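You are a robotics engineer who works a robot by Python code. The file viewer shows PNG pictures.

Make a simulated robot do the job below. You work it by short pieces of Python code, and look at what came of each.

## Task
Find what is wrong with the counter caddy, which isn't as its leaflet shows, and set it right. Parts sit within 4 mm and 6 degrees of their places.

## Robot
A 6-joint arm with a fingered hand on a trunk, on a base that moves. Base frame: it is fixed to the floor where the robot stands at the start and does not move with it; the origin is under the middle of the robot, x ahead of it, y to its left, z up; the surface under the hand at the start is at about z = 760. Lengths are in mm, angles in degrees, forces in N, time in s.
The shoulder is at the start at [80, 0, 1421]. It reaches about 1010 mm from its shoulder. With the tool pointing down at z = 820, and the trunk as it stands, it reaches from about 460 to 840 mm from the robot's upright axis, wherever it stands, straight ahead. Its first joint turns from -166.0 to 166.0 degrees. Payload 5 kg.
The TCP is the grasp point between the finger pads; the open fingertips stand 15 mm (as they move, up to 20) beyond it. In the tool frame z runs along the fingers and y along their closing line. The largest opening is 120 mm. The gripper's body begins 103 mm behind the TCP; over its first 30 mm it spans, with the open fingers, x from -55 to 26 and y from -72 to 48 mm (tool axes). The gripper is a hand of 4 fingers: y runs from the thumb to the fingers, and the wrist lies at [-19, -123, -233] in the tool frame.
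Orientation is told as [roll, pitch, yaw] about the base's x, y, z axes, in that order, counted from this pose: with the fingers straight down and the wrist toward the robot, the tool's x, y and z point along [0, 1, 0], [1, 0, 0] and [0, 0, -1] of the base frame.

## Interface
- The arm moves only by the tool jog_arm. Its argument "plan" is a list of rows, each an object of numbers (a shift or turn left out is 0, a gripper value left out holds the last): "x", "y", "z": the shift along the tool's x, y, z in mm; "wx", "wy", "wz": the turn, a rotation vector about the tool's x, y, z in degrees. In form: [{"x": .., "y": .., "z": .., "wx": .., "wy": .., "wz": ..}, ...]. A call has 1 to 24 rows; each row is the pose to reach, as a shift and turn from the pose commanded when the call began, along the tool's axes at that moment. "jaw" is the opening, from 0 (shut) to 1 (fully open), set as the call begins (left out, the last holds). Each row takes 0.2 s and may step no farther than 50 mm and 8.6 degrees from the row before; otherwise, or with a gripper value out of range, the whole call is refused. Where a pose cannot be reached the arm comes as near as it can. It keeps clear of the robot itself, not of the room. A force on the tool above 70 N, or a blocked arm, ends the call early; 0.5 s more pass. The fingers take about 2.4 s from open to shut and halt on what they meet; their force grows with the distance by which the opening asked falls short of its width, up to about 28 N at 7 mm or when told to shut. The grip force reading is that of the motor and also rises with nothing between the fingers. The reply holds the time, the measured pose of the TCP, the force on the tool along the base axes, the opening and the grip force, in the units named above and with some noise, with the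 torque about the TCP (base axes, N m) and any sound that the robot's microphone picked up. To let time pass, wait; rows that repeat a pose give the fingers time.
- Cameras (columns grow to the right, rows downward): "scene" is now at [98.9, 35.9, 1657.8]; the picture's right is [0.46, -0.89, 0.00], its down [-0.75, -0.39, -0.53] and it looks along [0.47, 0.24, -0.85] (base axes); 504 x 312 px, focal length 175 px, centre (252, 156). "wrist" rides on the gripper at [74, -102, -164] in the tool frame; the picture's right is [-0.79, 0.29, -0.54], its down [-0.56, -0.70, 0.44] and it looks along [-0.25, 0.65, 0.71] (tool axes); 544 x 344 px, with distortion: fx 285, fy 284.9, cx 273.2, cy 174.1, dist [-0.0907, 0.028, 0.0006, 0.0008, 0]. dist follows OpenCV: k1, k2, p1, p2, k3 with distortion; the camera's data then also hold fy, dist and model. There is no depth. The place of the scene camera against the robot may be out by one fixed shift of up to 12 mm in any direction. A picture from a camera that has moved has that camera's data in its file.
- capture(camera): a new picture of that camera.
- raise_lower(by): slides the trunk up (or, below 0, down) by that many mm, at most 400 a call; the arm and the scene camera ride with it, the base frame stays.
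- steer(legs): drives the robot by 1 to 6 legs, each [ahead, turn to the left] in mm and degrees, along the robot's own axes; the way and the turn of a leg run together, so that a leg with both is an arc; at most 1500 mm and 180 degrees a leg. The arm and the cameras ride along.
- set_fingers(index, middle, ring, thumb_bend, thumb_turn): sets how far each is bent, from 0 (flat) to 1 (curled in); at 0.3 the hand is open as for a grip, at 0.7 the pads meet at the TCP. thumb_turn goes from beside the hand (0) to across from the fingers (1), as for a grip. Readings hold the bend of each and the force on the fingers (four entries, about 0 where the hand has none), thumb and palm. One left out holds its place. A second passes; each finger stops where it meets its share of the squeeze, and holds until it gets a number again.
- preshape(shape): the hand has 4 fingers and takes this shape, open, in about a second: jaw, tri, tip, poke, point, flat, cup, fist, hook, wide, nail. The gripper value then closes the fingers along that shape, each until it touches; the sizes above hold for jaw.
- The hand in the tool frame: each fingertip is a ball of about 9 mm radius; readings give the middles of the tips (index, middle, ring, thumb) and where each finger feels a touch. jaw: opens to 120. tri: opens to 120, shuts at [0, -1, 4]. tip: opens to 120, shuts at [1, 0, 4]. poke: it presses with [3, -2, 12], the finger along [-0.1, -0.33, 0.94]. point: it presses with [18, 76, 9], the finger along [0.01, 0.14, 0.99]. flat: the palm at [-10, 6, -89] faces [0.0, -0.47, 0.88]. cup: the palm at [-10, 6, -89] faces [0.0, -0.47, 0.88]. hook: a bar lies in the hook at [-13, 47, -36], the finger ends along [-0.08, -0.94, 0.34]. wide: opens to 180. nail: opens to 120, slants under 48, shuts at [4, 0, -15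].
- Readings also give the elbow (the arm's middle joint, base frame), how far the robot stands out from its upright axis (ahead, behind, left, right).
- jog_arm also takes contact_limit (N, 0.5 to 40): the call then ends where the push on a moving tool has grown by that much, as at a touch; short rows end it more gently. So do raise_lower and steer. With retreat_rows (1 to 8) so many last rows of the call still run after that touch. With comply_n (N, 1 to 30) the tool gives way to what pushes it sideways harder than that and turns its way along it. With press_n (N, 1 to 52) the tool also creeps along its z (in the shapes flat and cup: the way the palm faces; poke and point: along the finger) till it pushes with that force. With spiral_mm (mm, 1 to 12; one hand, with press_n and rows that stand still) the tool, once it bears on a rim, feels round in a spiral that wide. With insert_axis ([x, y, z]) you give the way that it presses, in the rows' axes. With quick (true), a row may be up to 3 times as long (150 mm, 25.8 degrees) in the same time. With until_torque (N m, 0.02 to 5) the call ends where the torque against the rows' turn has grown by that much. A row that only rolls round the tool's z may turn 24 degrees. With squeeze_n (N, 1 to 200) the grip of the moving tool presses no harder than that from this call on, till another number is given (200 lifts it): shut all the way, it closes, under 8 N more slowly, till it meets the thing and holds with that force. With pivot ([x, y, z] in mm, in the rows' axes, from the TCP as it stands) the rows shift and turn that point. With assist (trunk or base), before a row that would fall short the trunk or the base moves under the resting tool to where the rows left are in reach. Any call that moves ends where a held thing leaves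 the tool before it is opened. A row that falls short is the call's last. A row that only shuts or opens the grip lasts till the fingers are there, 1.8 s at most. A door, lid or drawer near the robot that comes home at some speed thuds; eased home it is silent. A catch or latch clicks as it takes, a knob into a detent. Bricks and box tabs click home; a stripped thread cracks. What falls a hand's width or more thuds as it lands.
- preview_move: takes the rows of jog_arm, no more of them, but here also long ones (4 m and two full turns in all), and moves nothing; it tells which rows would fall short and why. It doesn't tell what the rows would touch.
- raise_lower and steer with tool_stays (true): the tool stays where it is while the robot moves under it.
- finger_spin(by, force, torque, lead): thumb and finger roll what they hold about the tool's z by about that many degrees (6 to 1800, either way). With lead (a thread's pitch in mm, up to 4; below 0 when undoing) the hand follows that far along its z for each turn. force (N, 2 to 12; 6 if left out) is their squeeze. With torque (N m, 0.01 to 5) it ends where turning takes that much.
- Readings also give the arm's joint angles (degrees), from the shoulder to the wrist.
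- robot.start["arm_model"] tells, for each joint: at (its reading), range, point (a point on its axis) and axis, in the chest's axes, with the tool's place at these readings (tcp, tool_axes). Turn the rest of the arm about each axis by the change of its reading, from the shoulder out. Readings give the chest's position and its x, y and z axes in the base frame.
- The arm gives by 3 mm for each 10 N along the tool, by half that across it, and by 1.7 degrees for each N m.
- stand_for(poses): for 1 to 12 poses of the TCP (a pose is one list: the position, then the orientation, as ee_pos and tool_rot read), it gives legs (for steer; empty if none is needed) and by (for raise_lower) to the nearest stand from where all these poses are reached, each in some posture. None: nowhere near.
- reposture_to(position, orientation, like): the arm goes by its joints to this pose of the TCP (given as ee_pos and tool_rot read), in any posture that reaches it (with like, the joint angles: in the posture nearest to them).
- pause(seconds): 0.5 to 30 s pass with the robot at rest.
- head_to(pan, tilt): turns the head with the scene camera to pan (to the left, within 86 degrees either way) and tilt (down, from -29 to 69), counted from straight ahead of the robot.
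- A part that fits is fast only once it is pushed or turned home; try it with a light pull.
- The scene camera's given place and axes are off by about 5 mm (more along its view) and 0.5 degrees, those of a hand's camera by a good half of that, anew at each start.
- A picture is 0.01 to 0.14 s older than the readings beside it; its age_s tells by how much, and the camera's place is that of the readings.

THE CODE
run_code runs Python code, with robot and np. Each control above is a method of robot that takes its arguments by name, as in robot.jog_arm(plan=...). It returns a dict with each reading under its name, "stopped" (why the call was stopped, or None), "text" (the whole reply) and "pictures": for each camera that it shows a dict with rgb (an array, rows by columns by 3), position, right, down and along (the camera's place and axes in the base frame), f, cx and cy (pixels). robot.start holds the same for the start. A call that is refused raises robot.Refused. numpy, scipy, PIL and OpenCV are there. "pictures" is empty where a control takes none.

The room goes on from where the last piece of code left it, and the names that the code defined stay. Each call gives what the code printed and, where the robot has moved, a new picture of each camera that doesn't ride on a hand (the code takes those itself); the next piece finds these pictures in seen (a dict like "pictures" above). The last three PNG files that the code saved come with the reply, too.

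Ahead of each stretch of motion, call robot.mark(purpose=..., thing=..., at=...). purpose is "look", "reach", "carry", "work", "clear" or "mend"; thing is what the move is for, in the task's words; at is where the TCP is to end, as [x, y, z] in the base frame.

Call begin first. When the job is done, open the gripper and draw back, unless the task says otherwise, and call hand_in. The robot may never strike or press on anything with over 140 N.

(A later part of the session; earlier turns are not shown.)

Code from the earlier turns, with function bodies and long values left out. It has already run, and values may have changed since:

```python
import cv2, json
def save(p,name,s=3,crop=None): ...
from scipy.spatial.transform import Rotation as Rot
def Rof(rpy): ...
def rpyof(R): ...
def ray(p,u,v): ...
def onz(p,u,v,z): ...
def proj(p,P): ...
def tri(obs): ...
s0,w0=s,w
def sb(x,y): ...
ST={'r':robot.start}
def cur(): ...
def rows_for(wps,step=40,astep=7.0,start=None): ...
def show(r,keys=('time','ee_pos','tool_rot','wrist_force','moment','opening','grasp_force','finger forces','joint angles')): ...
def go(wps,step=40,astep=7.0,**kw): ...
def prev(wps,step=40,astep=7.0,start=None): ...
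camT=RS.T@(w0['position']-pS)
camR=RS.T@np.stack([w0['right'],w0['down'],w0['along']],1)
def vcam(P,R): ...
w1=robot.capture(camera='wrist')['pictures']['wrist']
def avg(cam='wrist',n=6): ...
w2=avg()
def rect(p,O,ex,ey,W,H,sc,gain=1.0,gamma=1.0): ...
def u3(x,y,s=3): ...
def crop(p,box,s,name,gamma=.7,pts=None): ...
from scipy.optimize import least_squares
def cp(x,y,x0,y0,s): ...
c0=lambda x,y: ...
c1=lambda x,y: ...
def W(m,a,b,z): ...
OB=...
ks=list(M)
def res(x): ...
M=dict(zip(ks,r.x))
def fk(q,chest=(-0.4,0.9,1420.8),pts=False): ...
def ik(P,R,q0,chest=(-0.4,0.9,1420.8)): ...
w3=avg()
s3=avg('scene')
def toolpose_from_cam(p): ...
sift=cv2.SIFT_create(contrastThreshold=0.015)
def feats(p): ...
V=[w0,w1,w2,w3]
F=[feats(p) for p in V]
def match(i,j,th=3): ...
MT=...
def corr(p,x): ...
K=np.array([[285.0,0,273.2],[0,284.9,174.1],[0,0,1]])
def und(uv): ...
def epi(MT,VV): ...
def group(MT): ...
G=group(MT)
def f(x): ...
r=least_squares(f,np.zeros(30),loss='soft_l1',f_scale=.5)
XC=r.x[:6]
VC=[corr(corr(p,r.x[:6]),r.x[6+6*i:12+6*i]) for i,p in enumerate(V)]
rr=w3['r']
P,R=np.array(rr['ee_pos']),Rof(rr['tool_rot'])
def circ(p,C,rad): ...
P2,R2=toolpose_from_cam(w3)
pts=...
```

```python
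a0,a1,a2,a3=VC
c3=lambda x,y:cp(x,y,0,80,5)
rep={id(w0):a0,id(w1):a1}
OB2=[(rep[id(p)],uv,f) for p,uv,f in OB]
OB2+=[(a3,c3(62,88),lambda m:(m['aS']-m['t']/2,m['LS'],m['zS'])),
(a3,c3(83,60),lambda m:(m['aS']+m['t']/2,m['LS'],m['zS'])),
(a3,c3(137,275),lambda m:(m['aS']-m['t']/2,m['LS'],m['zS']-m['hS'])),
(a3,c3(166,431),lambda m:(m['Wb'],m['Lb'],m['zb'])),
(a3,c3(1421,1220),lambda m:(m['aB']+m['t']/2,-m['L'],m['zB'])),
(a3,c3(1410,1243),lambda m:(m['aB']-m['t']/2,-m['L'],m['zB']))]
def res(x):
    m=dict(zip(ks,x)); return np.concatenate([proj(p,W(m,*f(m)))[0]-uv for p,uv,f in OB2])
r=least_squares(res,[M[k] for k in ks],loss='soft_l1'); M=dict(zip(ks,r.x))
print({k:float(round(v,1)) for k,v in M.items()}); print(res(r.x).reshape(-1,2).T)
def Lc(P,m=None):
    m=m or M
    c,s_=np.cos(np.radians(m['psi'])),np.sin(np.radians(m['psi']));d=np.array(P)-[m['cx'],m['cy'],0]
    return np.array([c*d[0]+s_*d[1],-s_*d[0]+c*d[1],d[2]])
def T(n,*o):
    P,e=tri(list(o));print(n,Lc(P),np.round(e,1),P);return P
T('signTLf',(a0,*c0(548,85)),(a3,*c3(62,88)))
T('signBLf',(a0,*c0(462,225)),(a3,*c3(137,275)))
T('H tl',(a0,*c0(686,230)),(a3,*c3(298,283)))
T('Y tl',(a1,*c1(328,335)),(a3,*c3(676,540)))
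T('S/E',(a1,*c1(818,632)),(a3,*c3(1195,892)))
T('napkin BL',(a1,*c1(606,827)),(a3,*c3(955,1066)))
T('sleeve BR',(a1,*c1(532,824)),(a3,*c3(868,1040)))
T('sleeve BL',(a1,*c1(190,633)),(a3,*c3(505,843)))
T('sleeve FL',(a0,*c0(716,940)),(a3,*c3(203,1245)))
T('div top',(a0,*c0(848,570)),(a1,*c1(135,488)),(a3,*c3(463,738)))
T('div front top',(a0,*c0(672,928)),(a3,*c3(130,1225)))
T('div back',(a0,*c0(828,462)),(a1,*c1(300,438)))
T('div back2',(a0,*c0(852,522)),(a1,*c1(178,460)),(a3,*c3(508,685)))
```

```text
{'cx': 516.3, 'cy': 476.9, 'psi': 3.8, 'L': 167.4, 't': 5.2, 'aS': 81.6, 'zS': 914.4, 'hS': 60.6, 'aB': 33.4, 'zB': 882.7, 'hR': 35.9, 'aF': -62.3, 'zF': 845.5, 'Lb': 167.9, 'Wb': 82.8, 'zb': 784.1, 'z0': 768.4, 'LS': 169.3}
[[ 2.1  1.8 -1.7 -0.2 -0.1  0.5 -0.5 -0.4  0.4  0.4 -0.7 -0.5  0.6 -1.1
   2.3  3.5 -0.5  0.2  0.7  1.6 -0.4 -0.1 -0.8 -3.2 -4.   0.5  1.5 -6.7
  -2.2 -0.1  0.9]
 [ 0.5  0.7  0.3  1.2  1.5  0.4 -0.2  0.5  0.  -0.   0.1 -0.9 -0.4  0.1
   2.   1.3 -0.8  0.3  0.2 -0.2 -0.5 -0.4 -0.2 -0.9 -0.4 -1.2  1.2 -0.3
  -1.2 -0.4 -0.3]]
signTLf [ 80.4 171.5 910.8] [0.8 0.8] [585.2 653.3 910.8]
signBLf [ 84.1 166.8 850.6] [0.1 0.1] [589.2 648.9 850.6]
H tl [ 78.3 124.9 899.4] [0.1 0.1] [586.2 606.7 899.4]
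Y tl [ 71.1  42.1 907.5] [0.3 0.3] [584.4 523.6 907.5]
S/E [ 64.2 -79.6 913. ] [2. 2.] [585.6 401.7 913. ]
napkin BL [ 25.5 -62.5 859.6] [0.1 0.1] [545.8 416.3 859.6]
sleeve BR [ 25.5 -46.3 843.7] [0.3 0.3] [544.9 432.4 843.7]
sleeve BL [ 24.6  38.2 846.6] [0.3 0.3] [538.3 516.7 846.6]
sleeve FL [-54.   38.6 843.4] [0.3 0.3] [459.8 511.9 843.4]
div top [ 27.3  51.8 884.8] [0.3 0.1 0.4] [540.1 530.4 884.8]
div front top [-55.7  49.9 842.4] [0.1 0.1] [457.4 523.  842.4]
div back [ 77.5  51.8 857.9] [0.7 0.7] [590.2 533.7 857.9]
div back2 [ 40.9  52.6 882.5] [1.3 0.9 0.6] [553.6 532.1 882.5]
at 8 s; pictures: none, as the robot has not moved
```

```python
def body(x): return np.array(x[:3]),Rot.from_euler('xyz',x[3:6],degrees=True).as_matrix()
# sign: origin at top centre, local (a,b,z); x[6]=half length, x[7]=height, x[8]=thickness
SO=[(a0,c0(548,85),(-1,1,0)),(a0,c0(557,70),(1,1,0)),(a0,c0(462,225),(-1,1,-1)),(a1,c1(1152,762),(1,-1,0)),(a1,c1(1140,780),(-1,-1,0)),(a1,c1(1062,894),(-1,-1,-1)),
(a3,c3(62,88),(-1,1,0)),(a3,c3(83,60),(1,1,0)),(a3,c3(137,275),(-1,1,-1))]
SL=[(a1,c1(0,57),(1,0)),(a1,c1(0,263),(-1,-1)),(a3,c3(1345,903),(1,0)),(a3,c3(1175,955),(-1,-1)),(a3,c3(600,586),(-1,-1)),(a3,c3(600,400),(1,0)),(a0,c0(975,552),(-1,-1)),(a0,c0(825,245),(1,0))]
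def linedist(p,uv,A,B):
    o,d=ray(p,*uv);n=np.cross(A-o,B-o);n/=np.linalg.norm(n);return 285*(n@d)
def sres(x):
    O,R=body(x);pt=lambda s:O+R@np.array([s[0]*x[8]/2,s[1]*x[6],s[2]*x[7]])
    return np.r_[np.concatenate([proj(p,pt(s))[0]-uv for p,uv,s in SO]),[linedist(p,uv,pt((s[0],1,s[1])),pt((s[0],-1,s[1]))) for p,uv,s in SL]]
r=least_squares(sres,[588,485,915,0,0,0,168,60,6],loss='soft_l1');print(r.x,sres(r.x));SG=r.x
OB3=[o for o in OB2 if 'aS' not in o[2].__code__.co_consts]
def res(x):
    m=dict(zip(ks,x)); return np.concatenate([proj(p,W(m,*f(m)))[0]-uv for p,uv,f in OB3])
r=least_squares(res,[M[k] for k in ks],loss='soft_l1'); M=dict(zip(ks,r.x))
print({k:float(round(v,1)) for k,v in M.items()}); print(res(r.x).reshape(-1,2).T)
O,R=body(SG);print(Lc(O+R@[0,-148,0]),Lc(O+R@[0,-148,-60]),Lc(O+R@[0,148,0]))
def boxl(O,R,lo,hi):
    c=lambda i,j,k:O+R@np.array([(lo,hi)[i][0],(lo,hi)[j][1],(lo,hi)[k][2]])
    E=[((0,0,0),(1,0,0)),((0,1,0),(1,1,0)),((0,0,1),(1,0,1)),((0,1,1),(1,1,1)),((0,0,0),(0,1,0)),((1,0,0),(1,1,0)),((0,0,1),(0,1,1)),((1,0,1),(1,1,1)),((0,0,0),(0,0,1)),((1,0,0),(1,0,1)),((0,1,0),(0,1,1)),((1,1,0),(1,1,1))]
    return [np.linspace(c(*a),c(*b),20) for a,b in E]
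def cadlines(m):
    O2=np.array([m['cx'],m['cy'],0]);R2=Rot.from_euler('z',m['psi'],degrees=True).as_matrix();L=[]
    L+=boxl(O2,R2,(-m['Wb'],-m['Lb'],m['z0']),(m['Wb'],m['Lb'],m['zb']))
    L+=boxl(O2,R2,(m['aB']-3,-m['L'],m['zB']-m['hR']),(m['aB']+3,m['L'],m['zB']))
    L+=boxl(O2,R2,(m['aF']-3,-m['L'],m['zF']-m['hR']),(m['aF']+3,m['L'],m['zF']))
    return L
pts=[(l,(255,0,0)) for l in boxl(O,R,(-3,-SG[6],-SG[7]),(3,SG[6],0))]+[(l,(0,255,255)) for l in cadlines(M)]
crop(a0,(145,105,385,344),5,'a.png',pts=pts);crop(a1,(0,20,240,335),4,'b.png',pts=pts);crop(a3,(0,80,300,344),4,'c.png',pts=pts)
```

```text
[586.9 487.7 925.9  -5.   -3.6  -0.1 166.8  60.9   5.8] [-0.2  0.1 -0.   0.1  0.2  0.2 -0.1  0.   0.4 -0.  -0.5  0.1 -0.7 -1.7
  1.2  0.5 -0.   0.   0.2  0.1  0.3  0.1  0.1 -1.5  0.3 -0.2]
{'cx': 516.8, 'cy': 476.0, 'psi': 3.6, 'L': 167.5, 't': 5.3, 'aS': 6686.3, 'zS': -5413.4, 'hS': -13562.0, 'aB': 34.6, 'zB': 880.5, 'hR': 36.3, 'aF': -61.9, 'zF': 843.9, 'Lb': 168.6, 'Wb': 82.3, 'zb': 783.4, 'z0': 766.2, 'LS': 169.3}
[[ 0.3  0.4  1.   0.   0.1 -0.  -0.  -0.6 -0.3  0.3 -0.8  0.5  1.   1.9
  -0.   0.3 -0.5 -2.5 -2.9 -1.5 -0.2  0.7]
 [ 1.4  1.7  0.6 -0.4  0.3  0.1  0.1 -0.4 -0.7 -0.3  0.1  0.8  0.8  0.3
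  -0.2 -0.   0.2 -0.5 -0.2 -0.9 -0.8 -0.7]]
[  60.6 -139.8  938.7] [  64.  -145.2  879. ] [ 81.  154.4 913.2]
at 8 s; pictures: a.png, b.png, c.png
```

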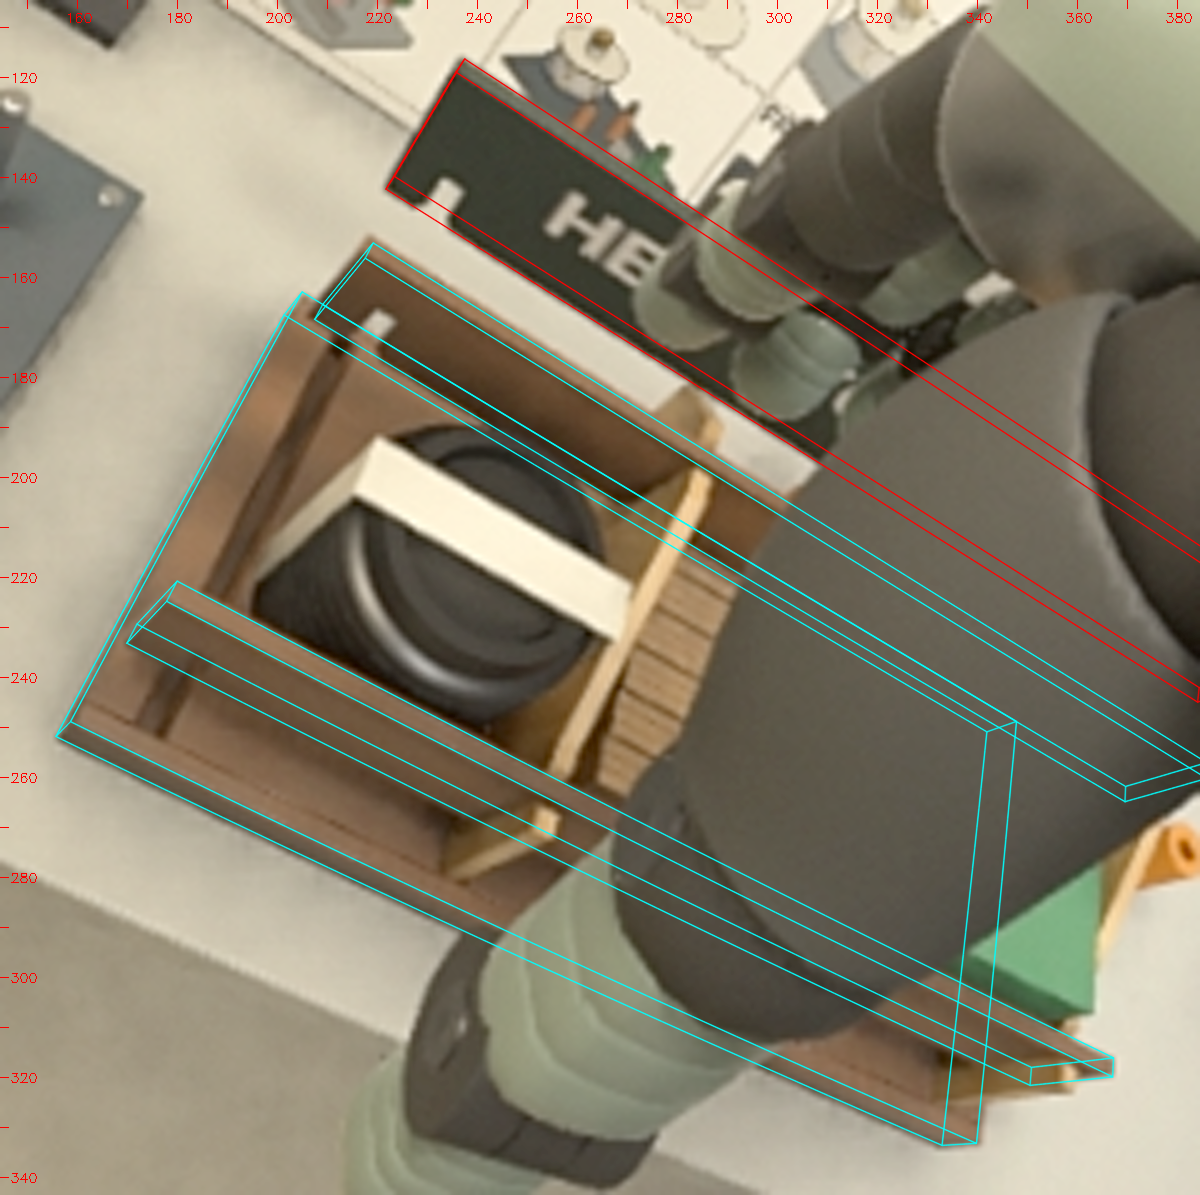

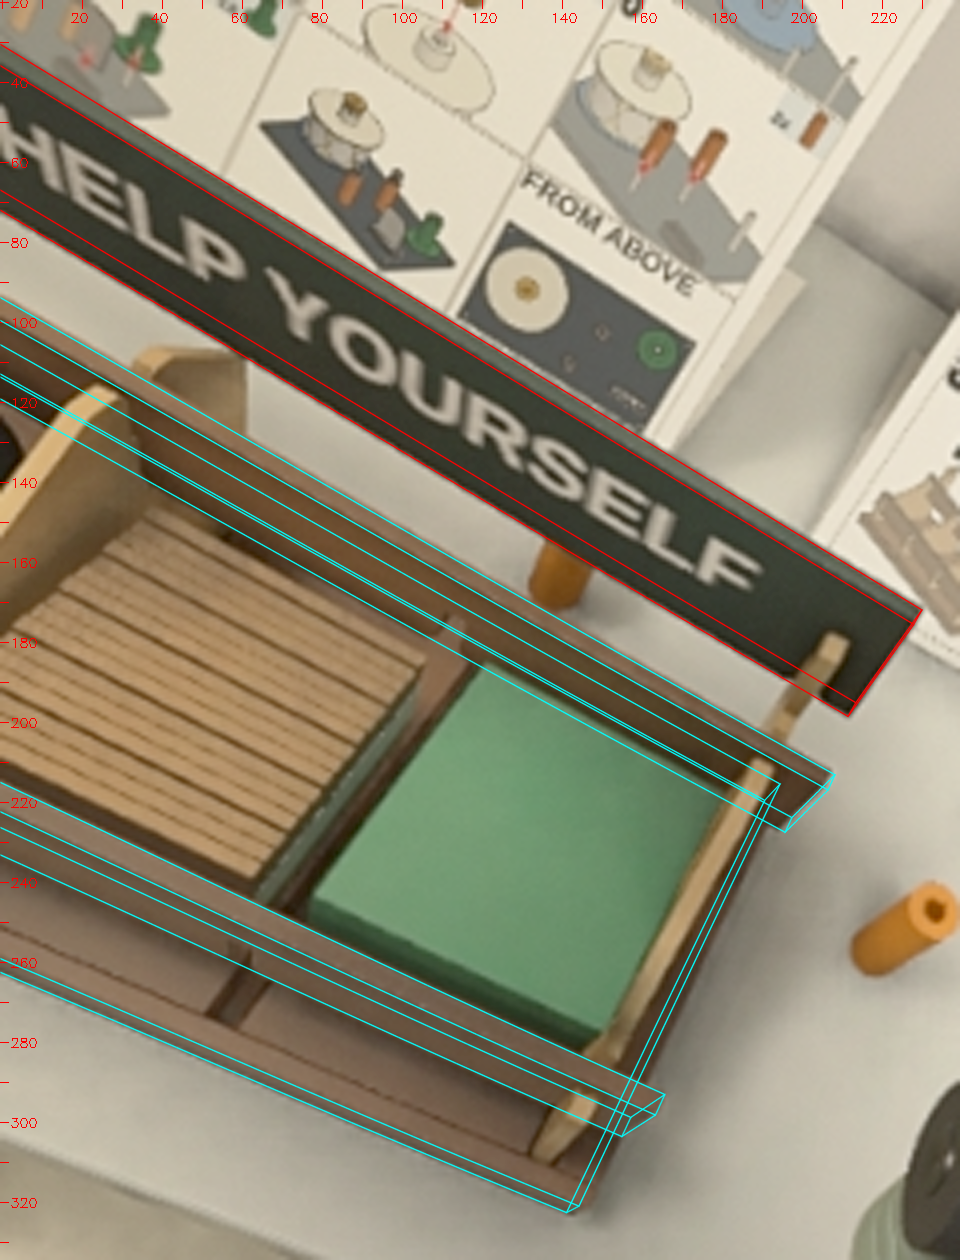

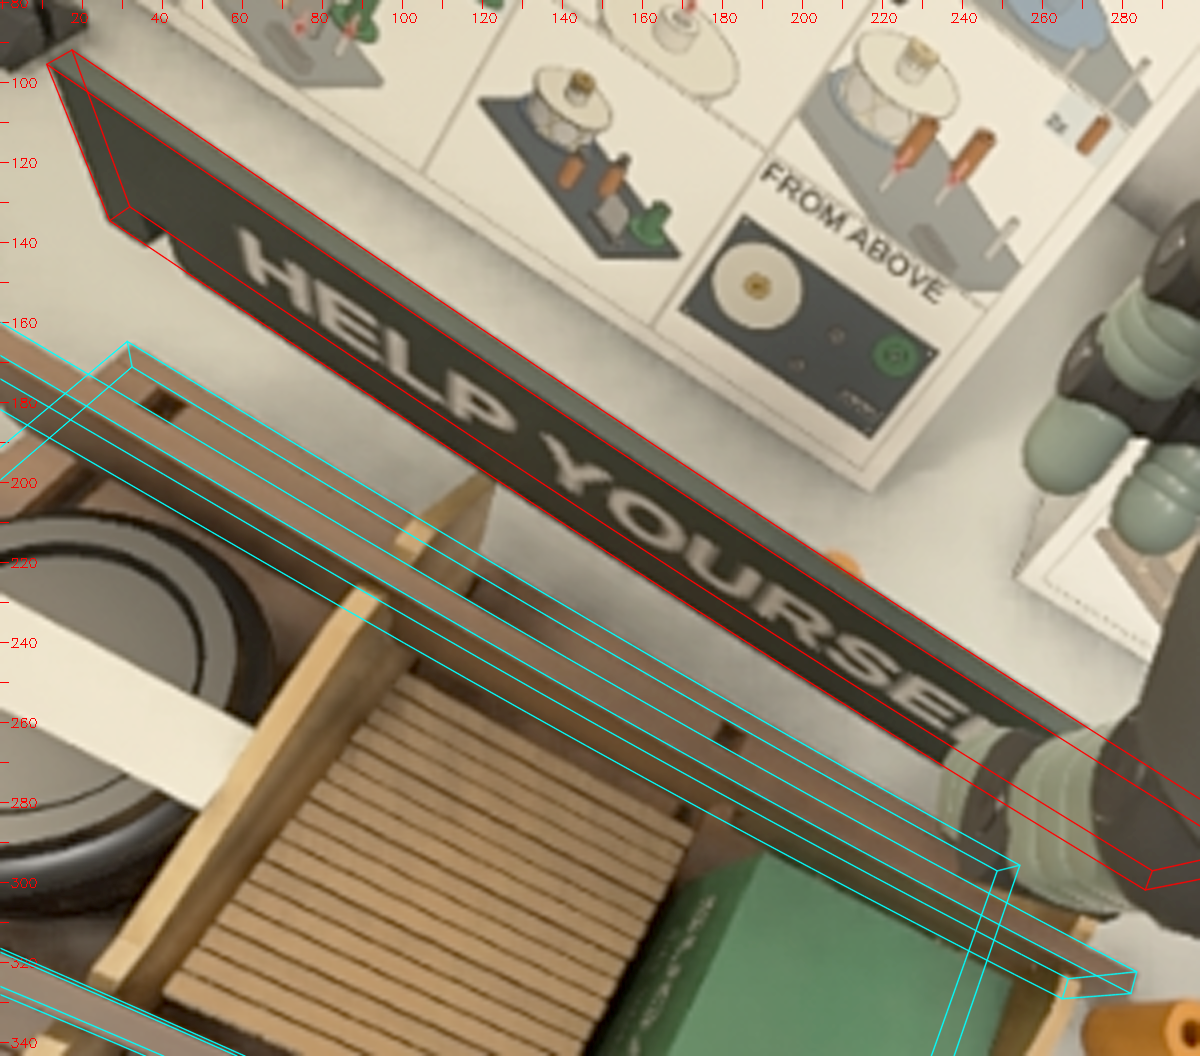

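```python
camT=np.array([73.3,-101.5,-162.5])
def cur():
    p=robot.capture(camera='wrist')['pictures']['wrist']; return toolpose_from_cam(p)
def pose():
    P,R=cur(); print('pose',P,np.round(rpyof(R),2).tolist()); return P,R
def shot(n=4):
    p=avg('wrist',n); P,R=toolpose_from_cam(p); q=corr(p,XC); q['P'],q['R']=P,R; q['r']=ST['r']; return q
O,R=body(SG); G_=O+R@[0,0,-14]; print(G_)
robot.mark(purpose='reach',thing='sign of the counter caddy',at=G_.round().tolist())
r=go([(G_+[-2,-4,52],(-5,-2,0),30),(G_+[0,0,22],None,16),(G_,None,11)],jaw=0.33)
pose(); w4=shot()
pts=[(l,(255,0,0)) for l in boxl(O,R,(-3,-SG[6],-SG[7]),(3,SG[6],0))]
crop(w4,(0,0,544,344),3,'a.png',pts=pts);print(r['fingertips'])
```

```text
[587.8 486.5 912. ]
stopped: None | time=9.7 ee_pos=[593.6, 490.4, 911.6] tool_rot=[-4.8, -2.2, 0.1] wrist_force=[0.0, -0.2, -0.2] moment=[0.01, 0.01, 0.01] opening=38.7 grasp_force=0.0 finger forces=[0.0, 0.0, 0.0, 0.0, 0.0, 0.1] joint angles=[-52.1, 37.8, 0.0, 61.9, -33.3, -78.5, 50.9]
pose [592.7 491.5 913.3] [-4.86, -1.94, 0.17]
[[11.9, 29.0, 4.3], [-12.2, 29.2, 4.8], [-33.5, -7.8, -64.9], [-0.4, -29.9, 4.1]]
at 10 s; pictures: scene, a.png
```

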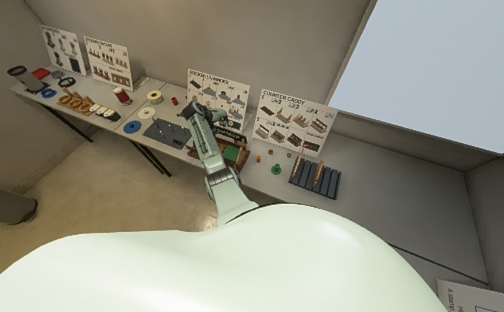

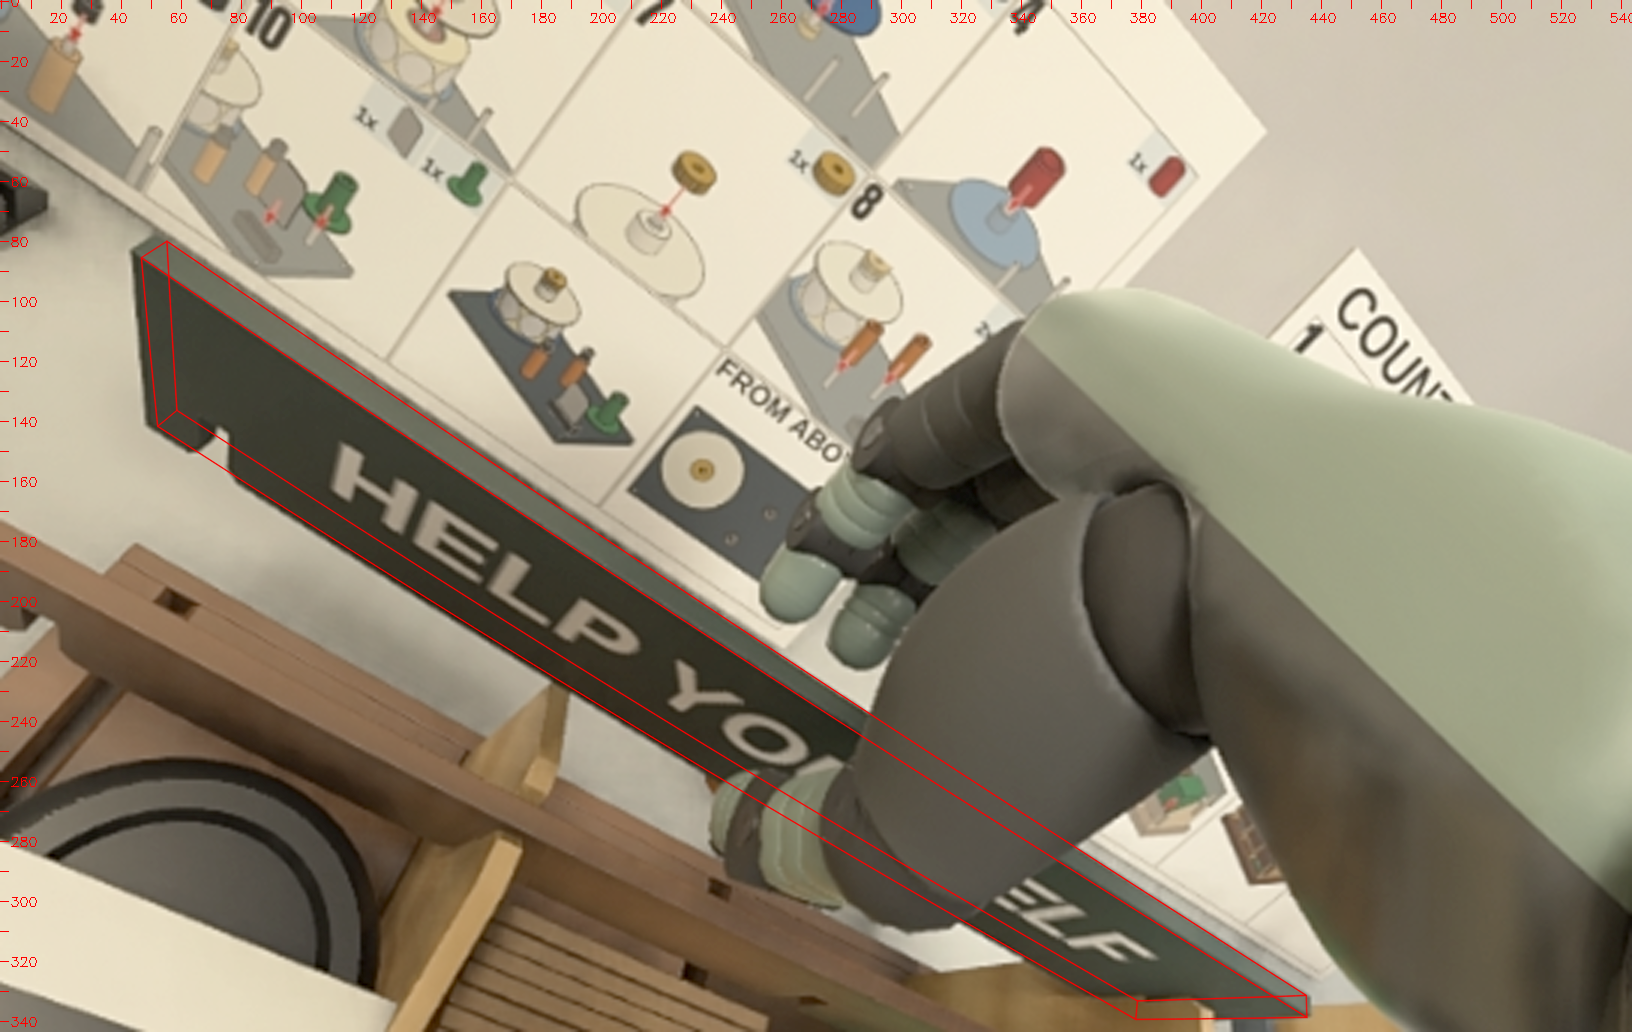

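```python
def cmdpose():
    g=lambda pl:np.array(robot.preview_move(plan=pl)['fingertips at the last pose, as now bent (base frame)'],float)
    f0=g([{'x':0}]);ex=(g([{'x':2000}])-f0).mean(0);ey=(g([{'y':2000}])-f0).mean(0)
    Mx=np.stack([ex/2000,ey/2000,np.cross(ex,ey)/4e6],1);U,_,Vt=np.linalg.svd(Mx);R=U@Vt
    P=(f0-np.array(ST['r']['fingertips'])@R.T).mean(0);return P,R
P,R=cmdpose();print('cmd',P,np.round(rpyof(R),2).tolist())
Pm,Rm=cur()
rows=rows_for([(Pm+[-5,-2.5,0],None)]);rows=rows*5
r=robot.jog_arm(plan=rows,jaw=0.0);ST['r']=r;show(r);print(r['fingertips']);print(r['text'])
pose();w5=shot();crop(w5,(0,0,544,344),3,'a.png',pts=pts)
```

```text
Traceback (most recent call last):
  File "code18", line 7, in <module>
    P,R=cmdpose();print('cmd',P,np.round(rpyof(R),2).tolist())
        ~~~~~~~^^
  File "code18", line 4, in cmdpose
    f0=g([{'x':0}]);ex=(g([{'x':2000}])-f0).mean(0);ey=(g([{'y':2000}])-f0).mean(0)
                        ~^^^^^^^^^^^^^^
  File "code18", line 3, in <lambda>
    g=lambda pl:np.array(robot.preview_move(plan=pl)['fingertips at the last pose, as now bent (base frame)'],float)
                         ~~~~~~~~~~~~~~~~~~^^^^^^^^^
Refused: 2000 is not a number from -1500 to 1500
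at 10 s; pictures: scene
```

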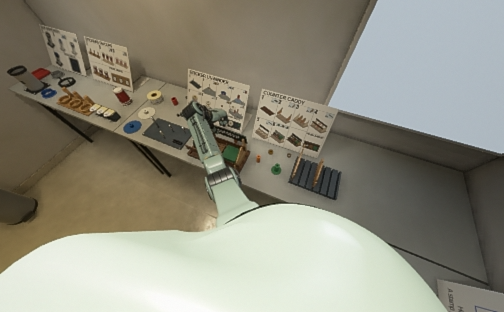

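```python
def cmdpose():
    g=lambda pl:np.array(robot.preview_move(plan=pl)['fingertips at the last pose, as now bent (base frame)'],float)
    f0=g([{'x':0}]);ex=(g([{'x':1000}])-f0).mean(0);ey=(g([{'y':1000}])-f0).mean(0)
    Mx=np.stack([ex/1000,ey/1000,np.cross(ex,ey)/1e6],1);U,_,Vt=np.linalg.svd(Mx);R=U@Vt
    P=(f0-np.array(ST['r']['fingertips'])@R.T).mean(0);return P,R
P,R=cmdpose();print('cmd',P,np.round(rpyof(R),2).tolist())
Pm,Rm=cur()
rows=rows_for([(Pm+[-5,-2.5,0],None)]);rows=rows*5
r=robot.jog_arm(plan=rows,jaw=0.0);ST['r']=r;show(r);print(r['fingertips']);print(r['text'])
pose();w5=shot();crop(w5,(0,0,544,344),3,'a.png',pts=pts)
```

```text
cmd [592.9 489.7 911.7] [-4.78, -2.16, -0.05]
stopped: None | time=11.2 ee_pos=[587.9, 487.5, 912.8] tool_rot=[-4.8, -2.2, 0.1] wrist_force=[1.0, 0.4, -0.3] moment=[-0.01, 0.02, 0.02] opening=1.0 grasp_force=4.1 finger forces=[1.1, 1.3, 0.0, 0.0, 0.9, 0.0] joint angles=[-52.3, 36.7, 0.0, 64.0, -33.3, -79.4, 50.7]
[[12.1, 10.3, 5.9], [-11.3, 10.0, 5.3], [-33.5, -7.8, -64.9], [0.7, -11.9, 4.4]]
time: 11.2
ee_pos: [587.9, 487.5, 912.8]
tool_rot: [-4.8, -2.2, 0.1]
wrist_force: [1.0, 0.4, -0.3]
mean force: [0.35, -0.2, 0.5]
moment: [-0.01, 0.02, 0.02]
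opening: 1.0
grasp_force: 4.1
shape: tri
bend: [0.68, 0.69, 0.95, 0.68, 1.0]
finger forces: [1.1, 1.3, 0.0, 0.0, 0.9, 0.0]
fingertips: [[12.1, 10.3, 5.9], [-11.3, 10.0, 5.3], [-33.5, -7.8, -64.9], [0.7, -11.9, 4.4]]
touch: [[11.6, 1.7, 6.1], [-10.4, 2.0, 5.0], -, [0.1, -4.4, 3.7]]
joint angles: [-52.3, 36.7, 0.0, 64.0, -33.3, -79.4, 50.7]
elbow: [248.6, 217.1, 1118.5]
joints allow a turn about the tool's z of: [40.0, -110.0]
trunk travel left (down, up): [-700.0, 140.0]
robot x, y, heading: [2.1, -5.7, 0.1]
stands out: [645.0, 296.0, 593.0, 338.0]
chest position: [0.2, 0.4, 1420.3]
chest axes: [[1.0, -0.0001, -0.0003], [0.0001, 1.0, -0.0001], [0.0003, 0.0001, 1.0]]
head pan, tilt: [27.3, 57.8]
pose [588.8 486.8 913.6] [-4.8, -2.17, 0.16]
at 11 s; pictures: scene, a.png
```

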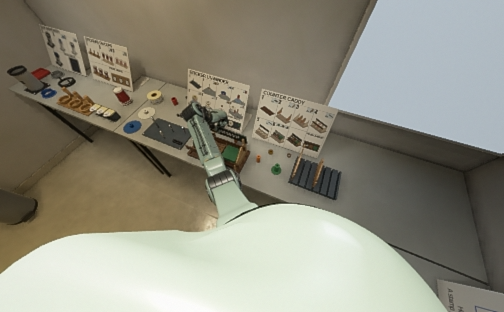

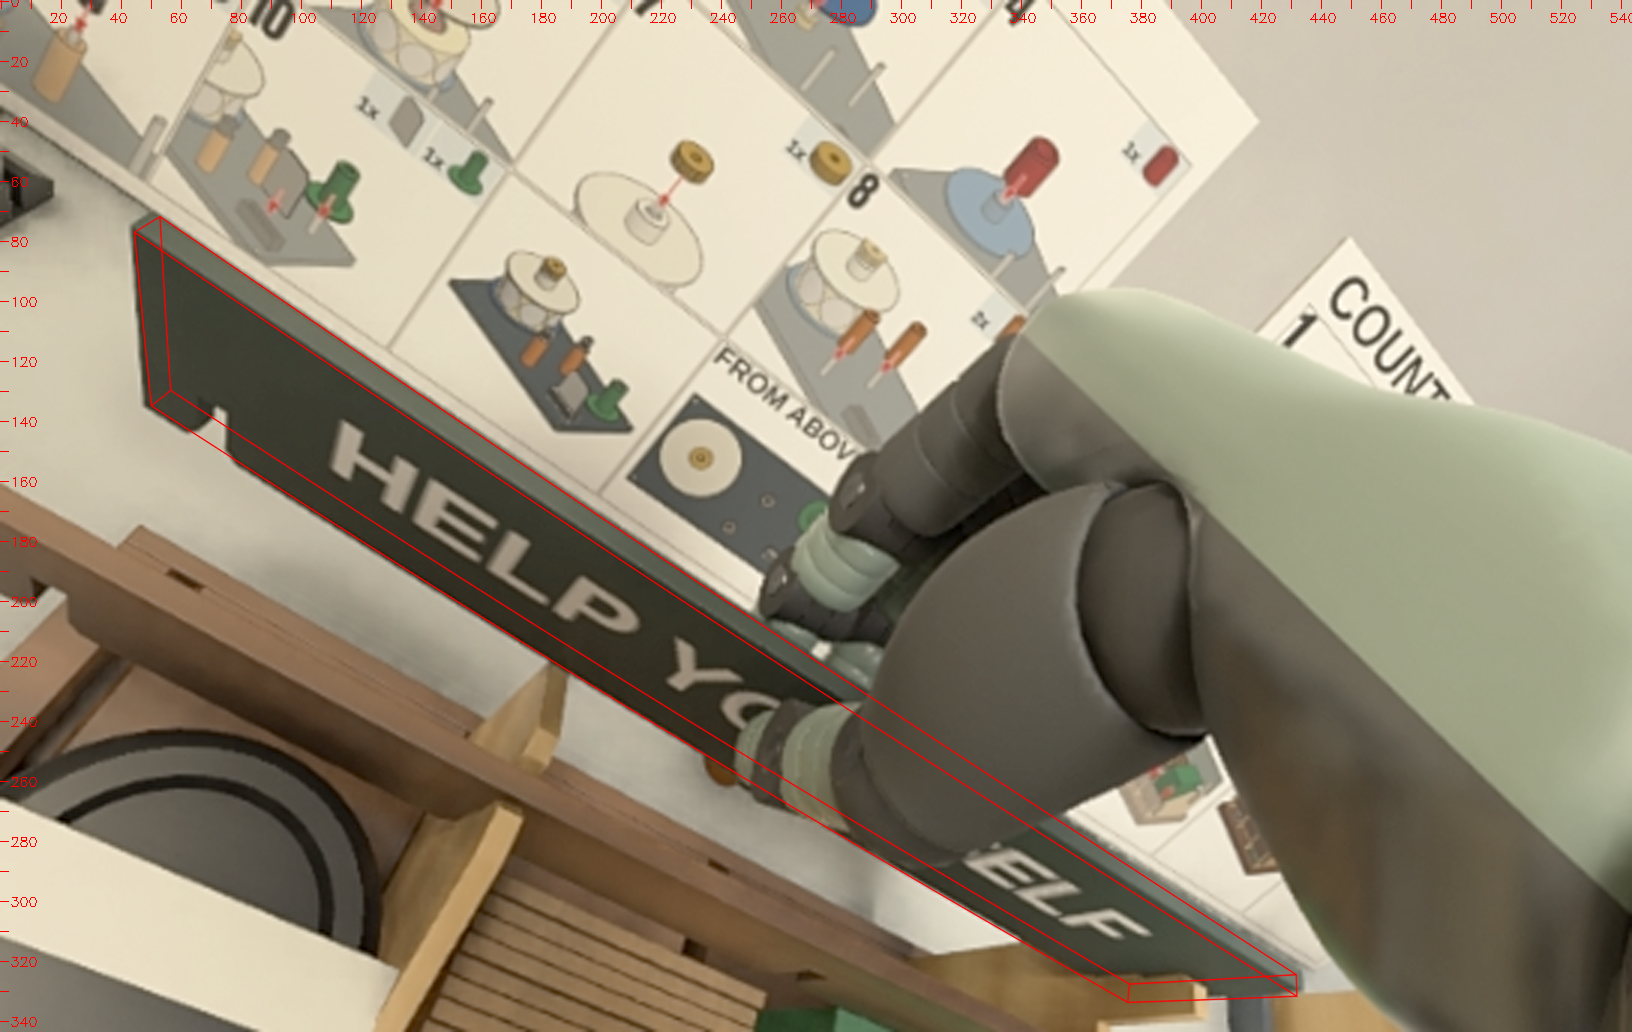

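```python
robot.mark(purpose='carry',thing='sign, to the rack',at=[640,-205,815])
Pm,Rm=cur(); piv=O+R@[0,-147,-42] if False else body(SG)[0]+body(SG)[1]@[0,-147,-42]
Rt=Rof([0.2,0,3.4]); P1=piv+Rt@Rm.T@(Pm-piv); print(piv,P1)
r=go([(Pm,None),(P1+[0,0,3],Rt,5),(P1+[0,0,50],None,12)],contact_limit=10)
print(r['fingertips']);pose();w6=shot();crop(w6,(0,0,544,344),3,'a.png')
```

```text
[588.6 337.7 896.8] [581.1 484.6 926.5]
stopped: None | time=14.5 ee_pos=[580.2, 484.4, 975.0] tool_rot=[0.2, -0.1, 3.0] wrist_force=[-0.3, -0.2, -0.2] moment=[0.0, 0.02, -0.01] opening=0.2 grasp_force=27.6 finger forces=[15.6, 15.0, 0.1, 0.0, 30.5, 0.1] joint angles=[-50.4, 35.0, 0.0, 78.0, -26.3, -86.3, 42.9]
[[15.7, 3.3, 4.5], [-14.5, 7.8, 4.2], [-34.1, -5.3, -77.3], [-1.9, -13.5, 3.6]]
pose [580.7 484.  975.2] [0.17, -0.1, 2.96]
at 15 s; pictures: scene, a.png
```

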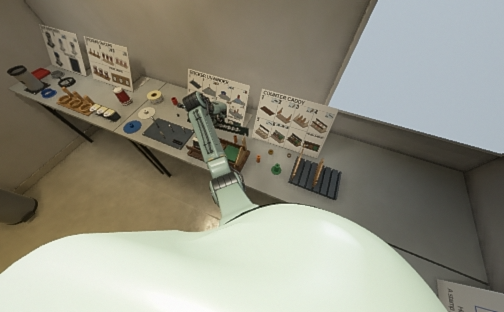

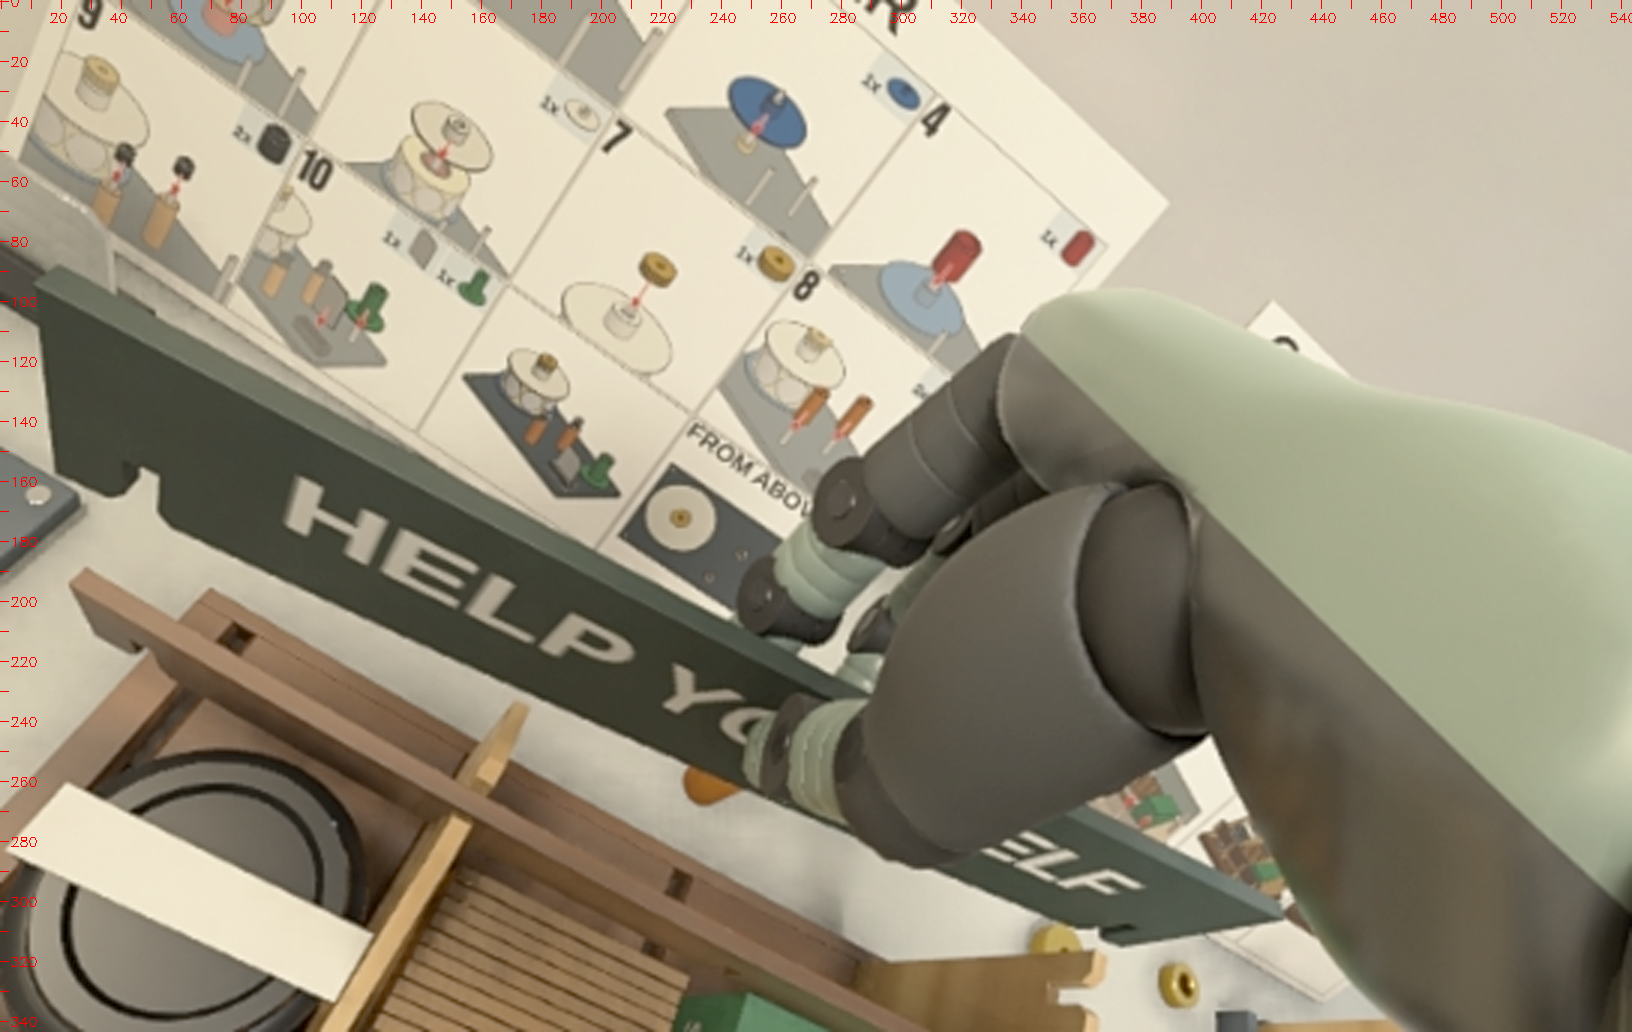

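```python
from scipy.ndimage import map_coordinates, gaussian_filter
def edge_find(p,A,B,n=12,rng=2.5,t0=0,t1=1,minc=6):
    """sub-pixel edge points near the projection of segment AB"""
    img=p.setdefault('_g',gaussian_filter(p['rgb'].astype(float),(0.6,0.6,0)))
    ts=np.linspace(t0,t1,n);P=A+np.outer(ts,B-A);uv=proj(p,P);uv2=proj(p,P+(B-A)/np.linalg.norm(B-A)*1.0)
    out=[]
    for q,q2 in zip(uv,uv2):
        d=q2-q;d/=np.linalg.norm(d);nn=np.array([-d[1],d[0]]);s=np.arange(-rng-.5,rng+.51,.25)
        H,Wd=img.shape[:2]
        if not(2<q[0]<Wd-3 and 2<q[1]<H-3): continue
        pr=np.zeros((len(s),3))
        for k in(-1.5,-.5,.5,1.5):
            xy=q+np.outer(s,nn)+k*d
            pr+=np.stack([map_coordinates(img[...,c],[xy[:,1],xy[:,0]],order=1,mode='nearest') for c in range(3)],1)/4
        g=np.linalg.norm(pr[4:]-pr[:-4],axis=1);ss=s[2:-2];i=int(np.argmax(g))
        if g[i]<minc or i==0 or i==len(g)-1: continue
        a,b=max(0,i-3),min(len(g),i+4);wt=np.clip(g[a:b]-.6*g[i],0,None)
        out.append(q+nn*(ss[a:b]@wt/wt.sum()))
    return out
def linedists(p,uvs,A,B):
    if len(uvs)==0: return np.zeros(0)
    if 'dist' in p: d=und(uvs)
    else: d=np.c_[(np.array(uvs)-[p['cx'],p['cy']])/p['f'],np.ones(len(uvs))]
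    d=d@np.stack([p['right'],p['down'],p['along']]);o=p['position'];n=np.cross(A-o,B-o);n/=np.linalg.norm(n);return p['f']*(d@n)
def intool(p):
    q=dict(p);R,P=p['R'],p['P'];q.update(position=R.T@(p['position']-P),right=R.T@p['right'],down=R.T@p['down'],along=R.T@p['along']);return q
crop(w6,(0,75,110,200),9,'a.png');crop(w6,(320,255,440,330),10,'b.png')
```

```text
at 15 s; pictures: a.png, b.png
```

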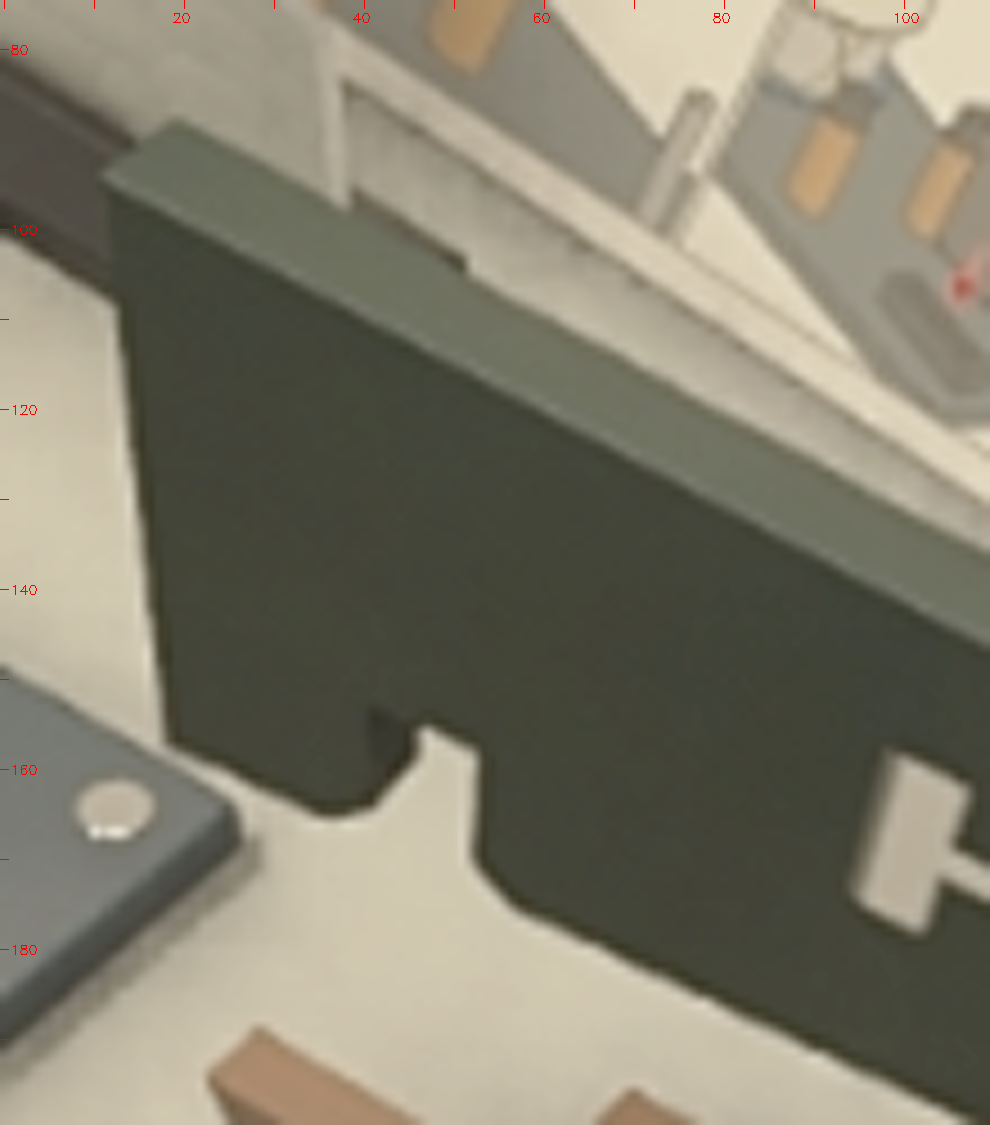

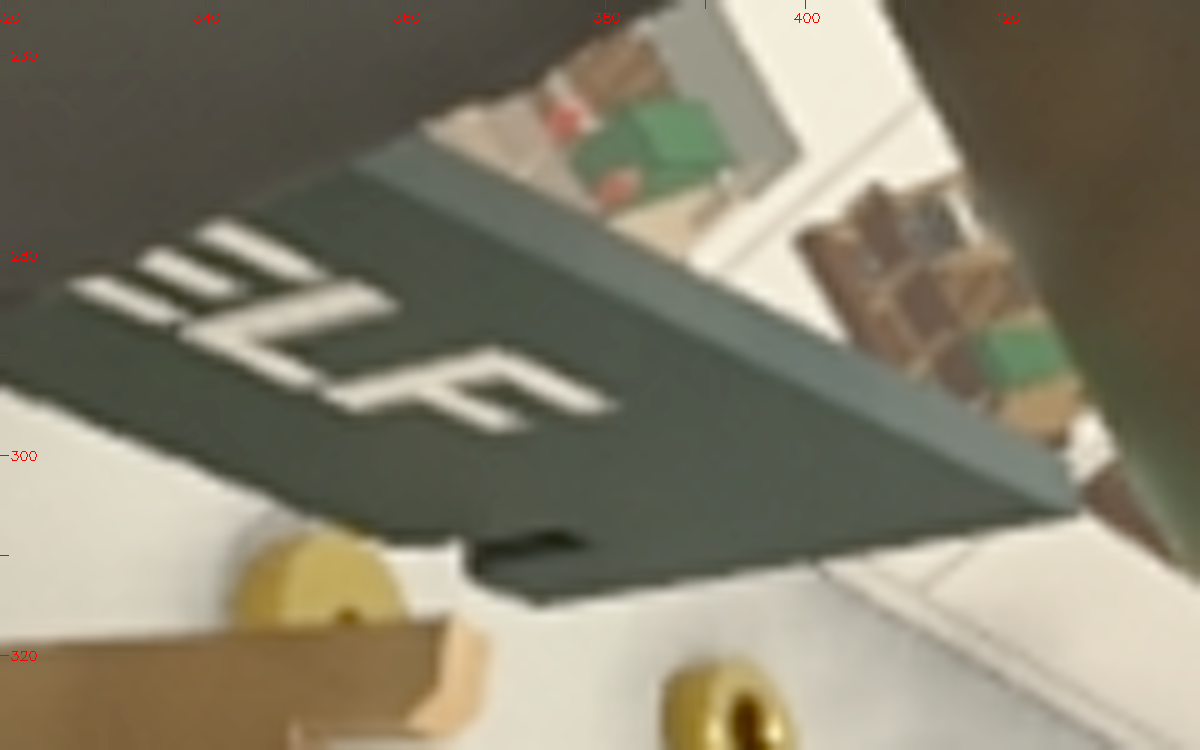

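```python
def fitbody(p,obs,x0,prior=None):
    def f(x):
        O,R=body(x);out=[(proj(p,O+R@np.array(l))[0]-uv) for uv,l in obs]
        if prior: out.append(prior(O,R))
        return np.concatenate(out)
    r=least_squares(f,x0,loss='soft_l1');print('fit',r.x,'res',f(r.x));return r.x
def inhand(p,x):
    O,R=body(x);return p['R'].T@(O-p['P']),p['R'].T@R
ca=lambda x,y:cp(x,y,0,75,9);cb=lambda x,y:cp(x,y,320,255,10)
obs=[(ca(102,174),(-3,167,0)),(ca(178,118),(3,167,0)),(ca(168,743),(-3,167,-60)),(cb(1080,514),(-3,-167,0)),(cb(1068,462),(3,-167,0)),(cb(540,606),(-3,-167,-60))]
x=fitbody(w6,obs,[580,484,990,0,0,10]);HO,HR=inhand(w6,x);print(HO,np.round(HR,3).tolist())
ft=np.array(ST['r']['fingertips']);print('tips vs plate',[(HR.T@(t-HO)) for t in ft])
# rack
d1=lambda x,y:cp(x,y,290,250,9)
crop(a2,(100,240,290,344),8,'a.png');crop(a3,(350,300,480,344),10,'b.png');crop(s3,(275,135,355,210),14,'c.png')
```

```text
fit [578.7 482.1 989.3   1.9   2.2  10.7] res [-0.2  0.5  0.4 -0.1 -0.3 -0.6 -0.2  0.6 -0.1 -0.9  0.6  0.2]
[ -1.7  -2.1 -14.1] [[0.134, 0.991, -0.024], [0.99, -0.133, 0.045], [0.041, -0.03, -0.999]]
tips vs plate [array([  8.4,  16. , -18.8]), array([  8.8, -14.5, -17.5]), array([-10.2, -29.7,  63.7]), array([-10.6,   0.8, -18.2])]
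at 15 s; pictures: a.png, b.png, c.png
```

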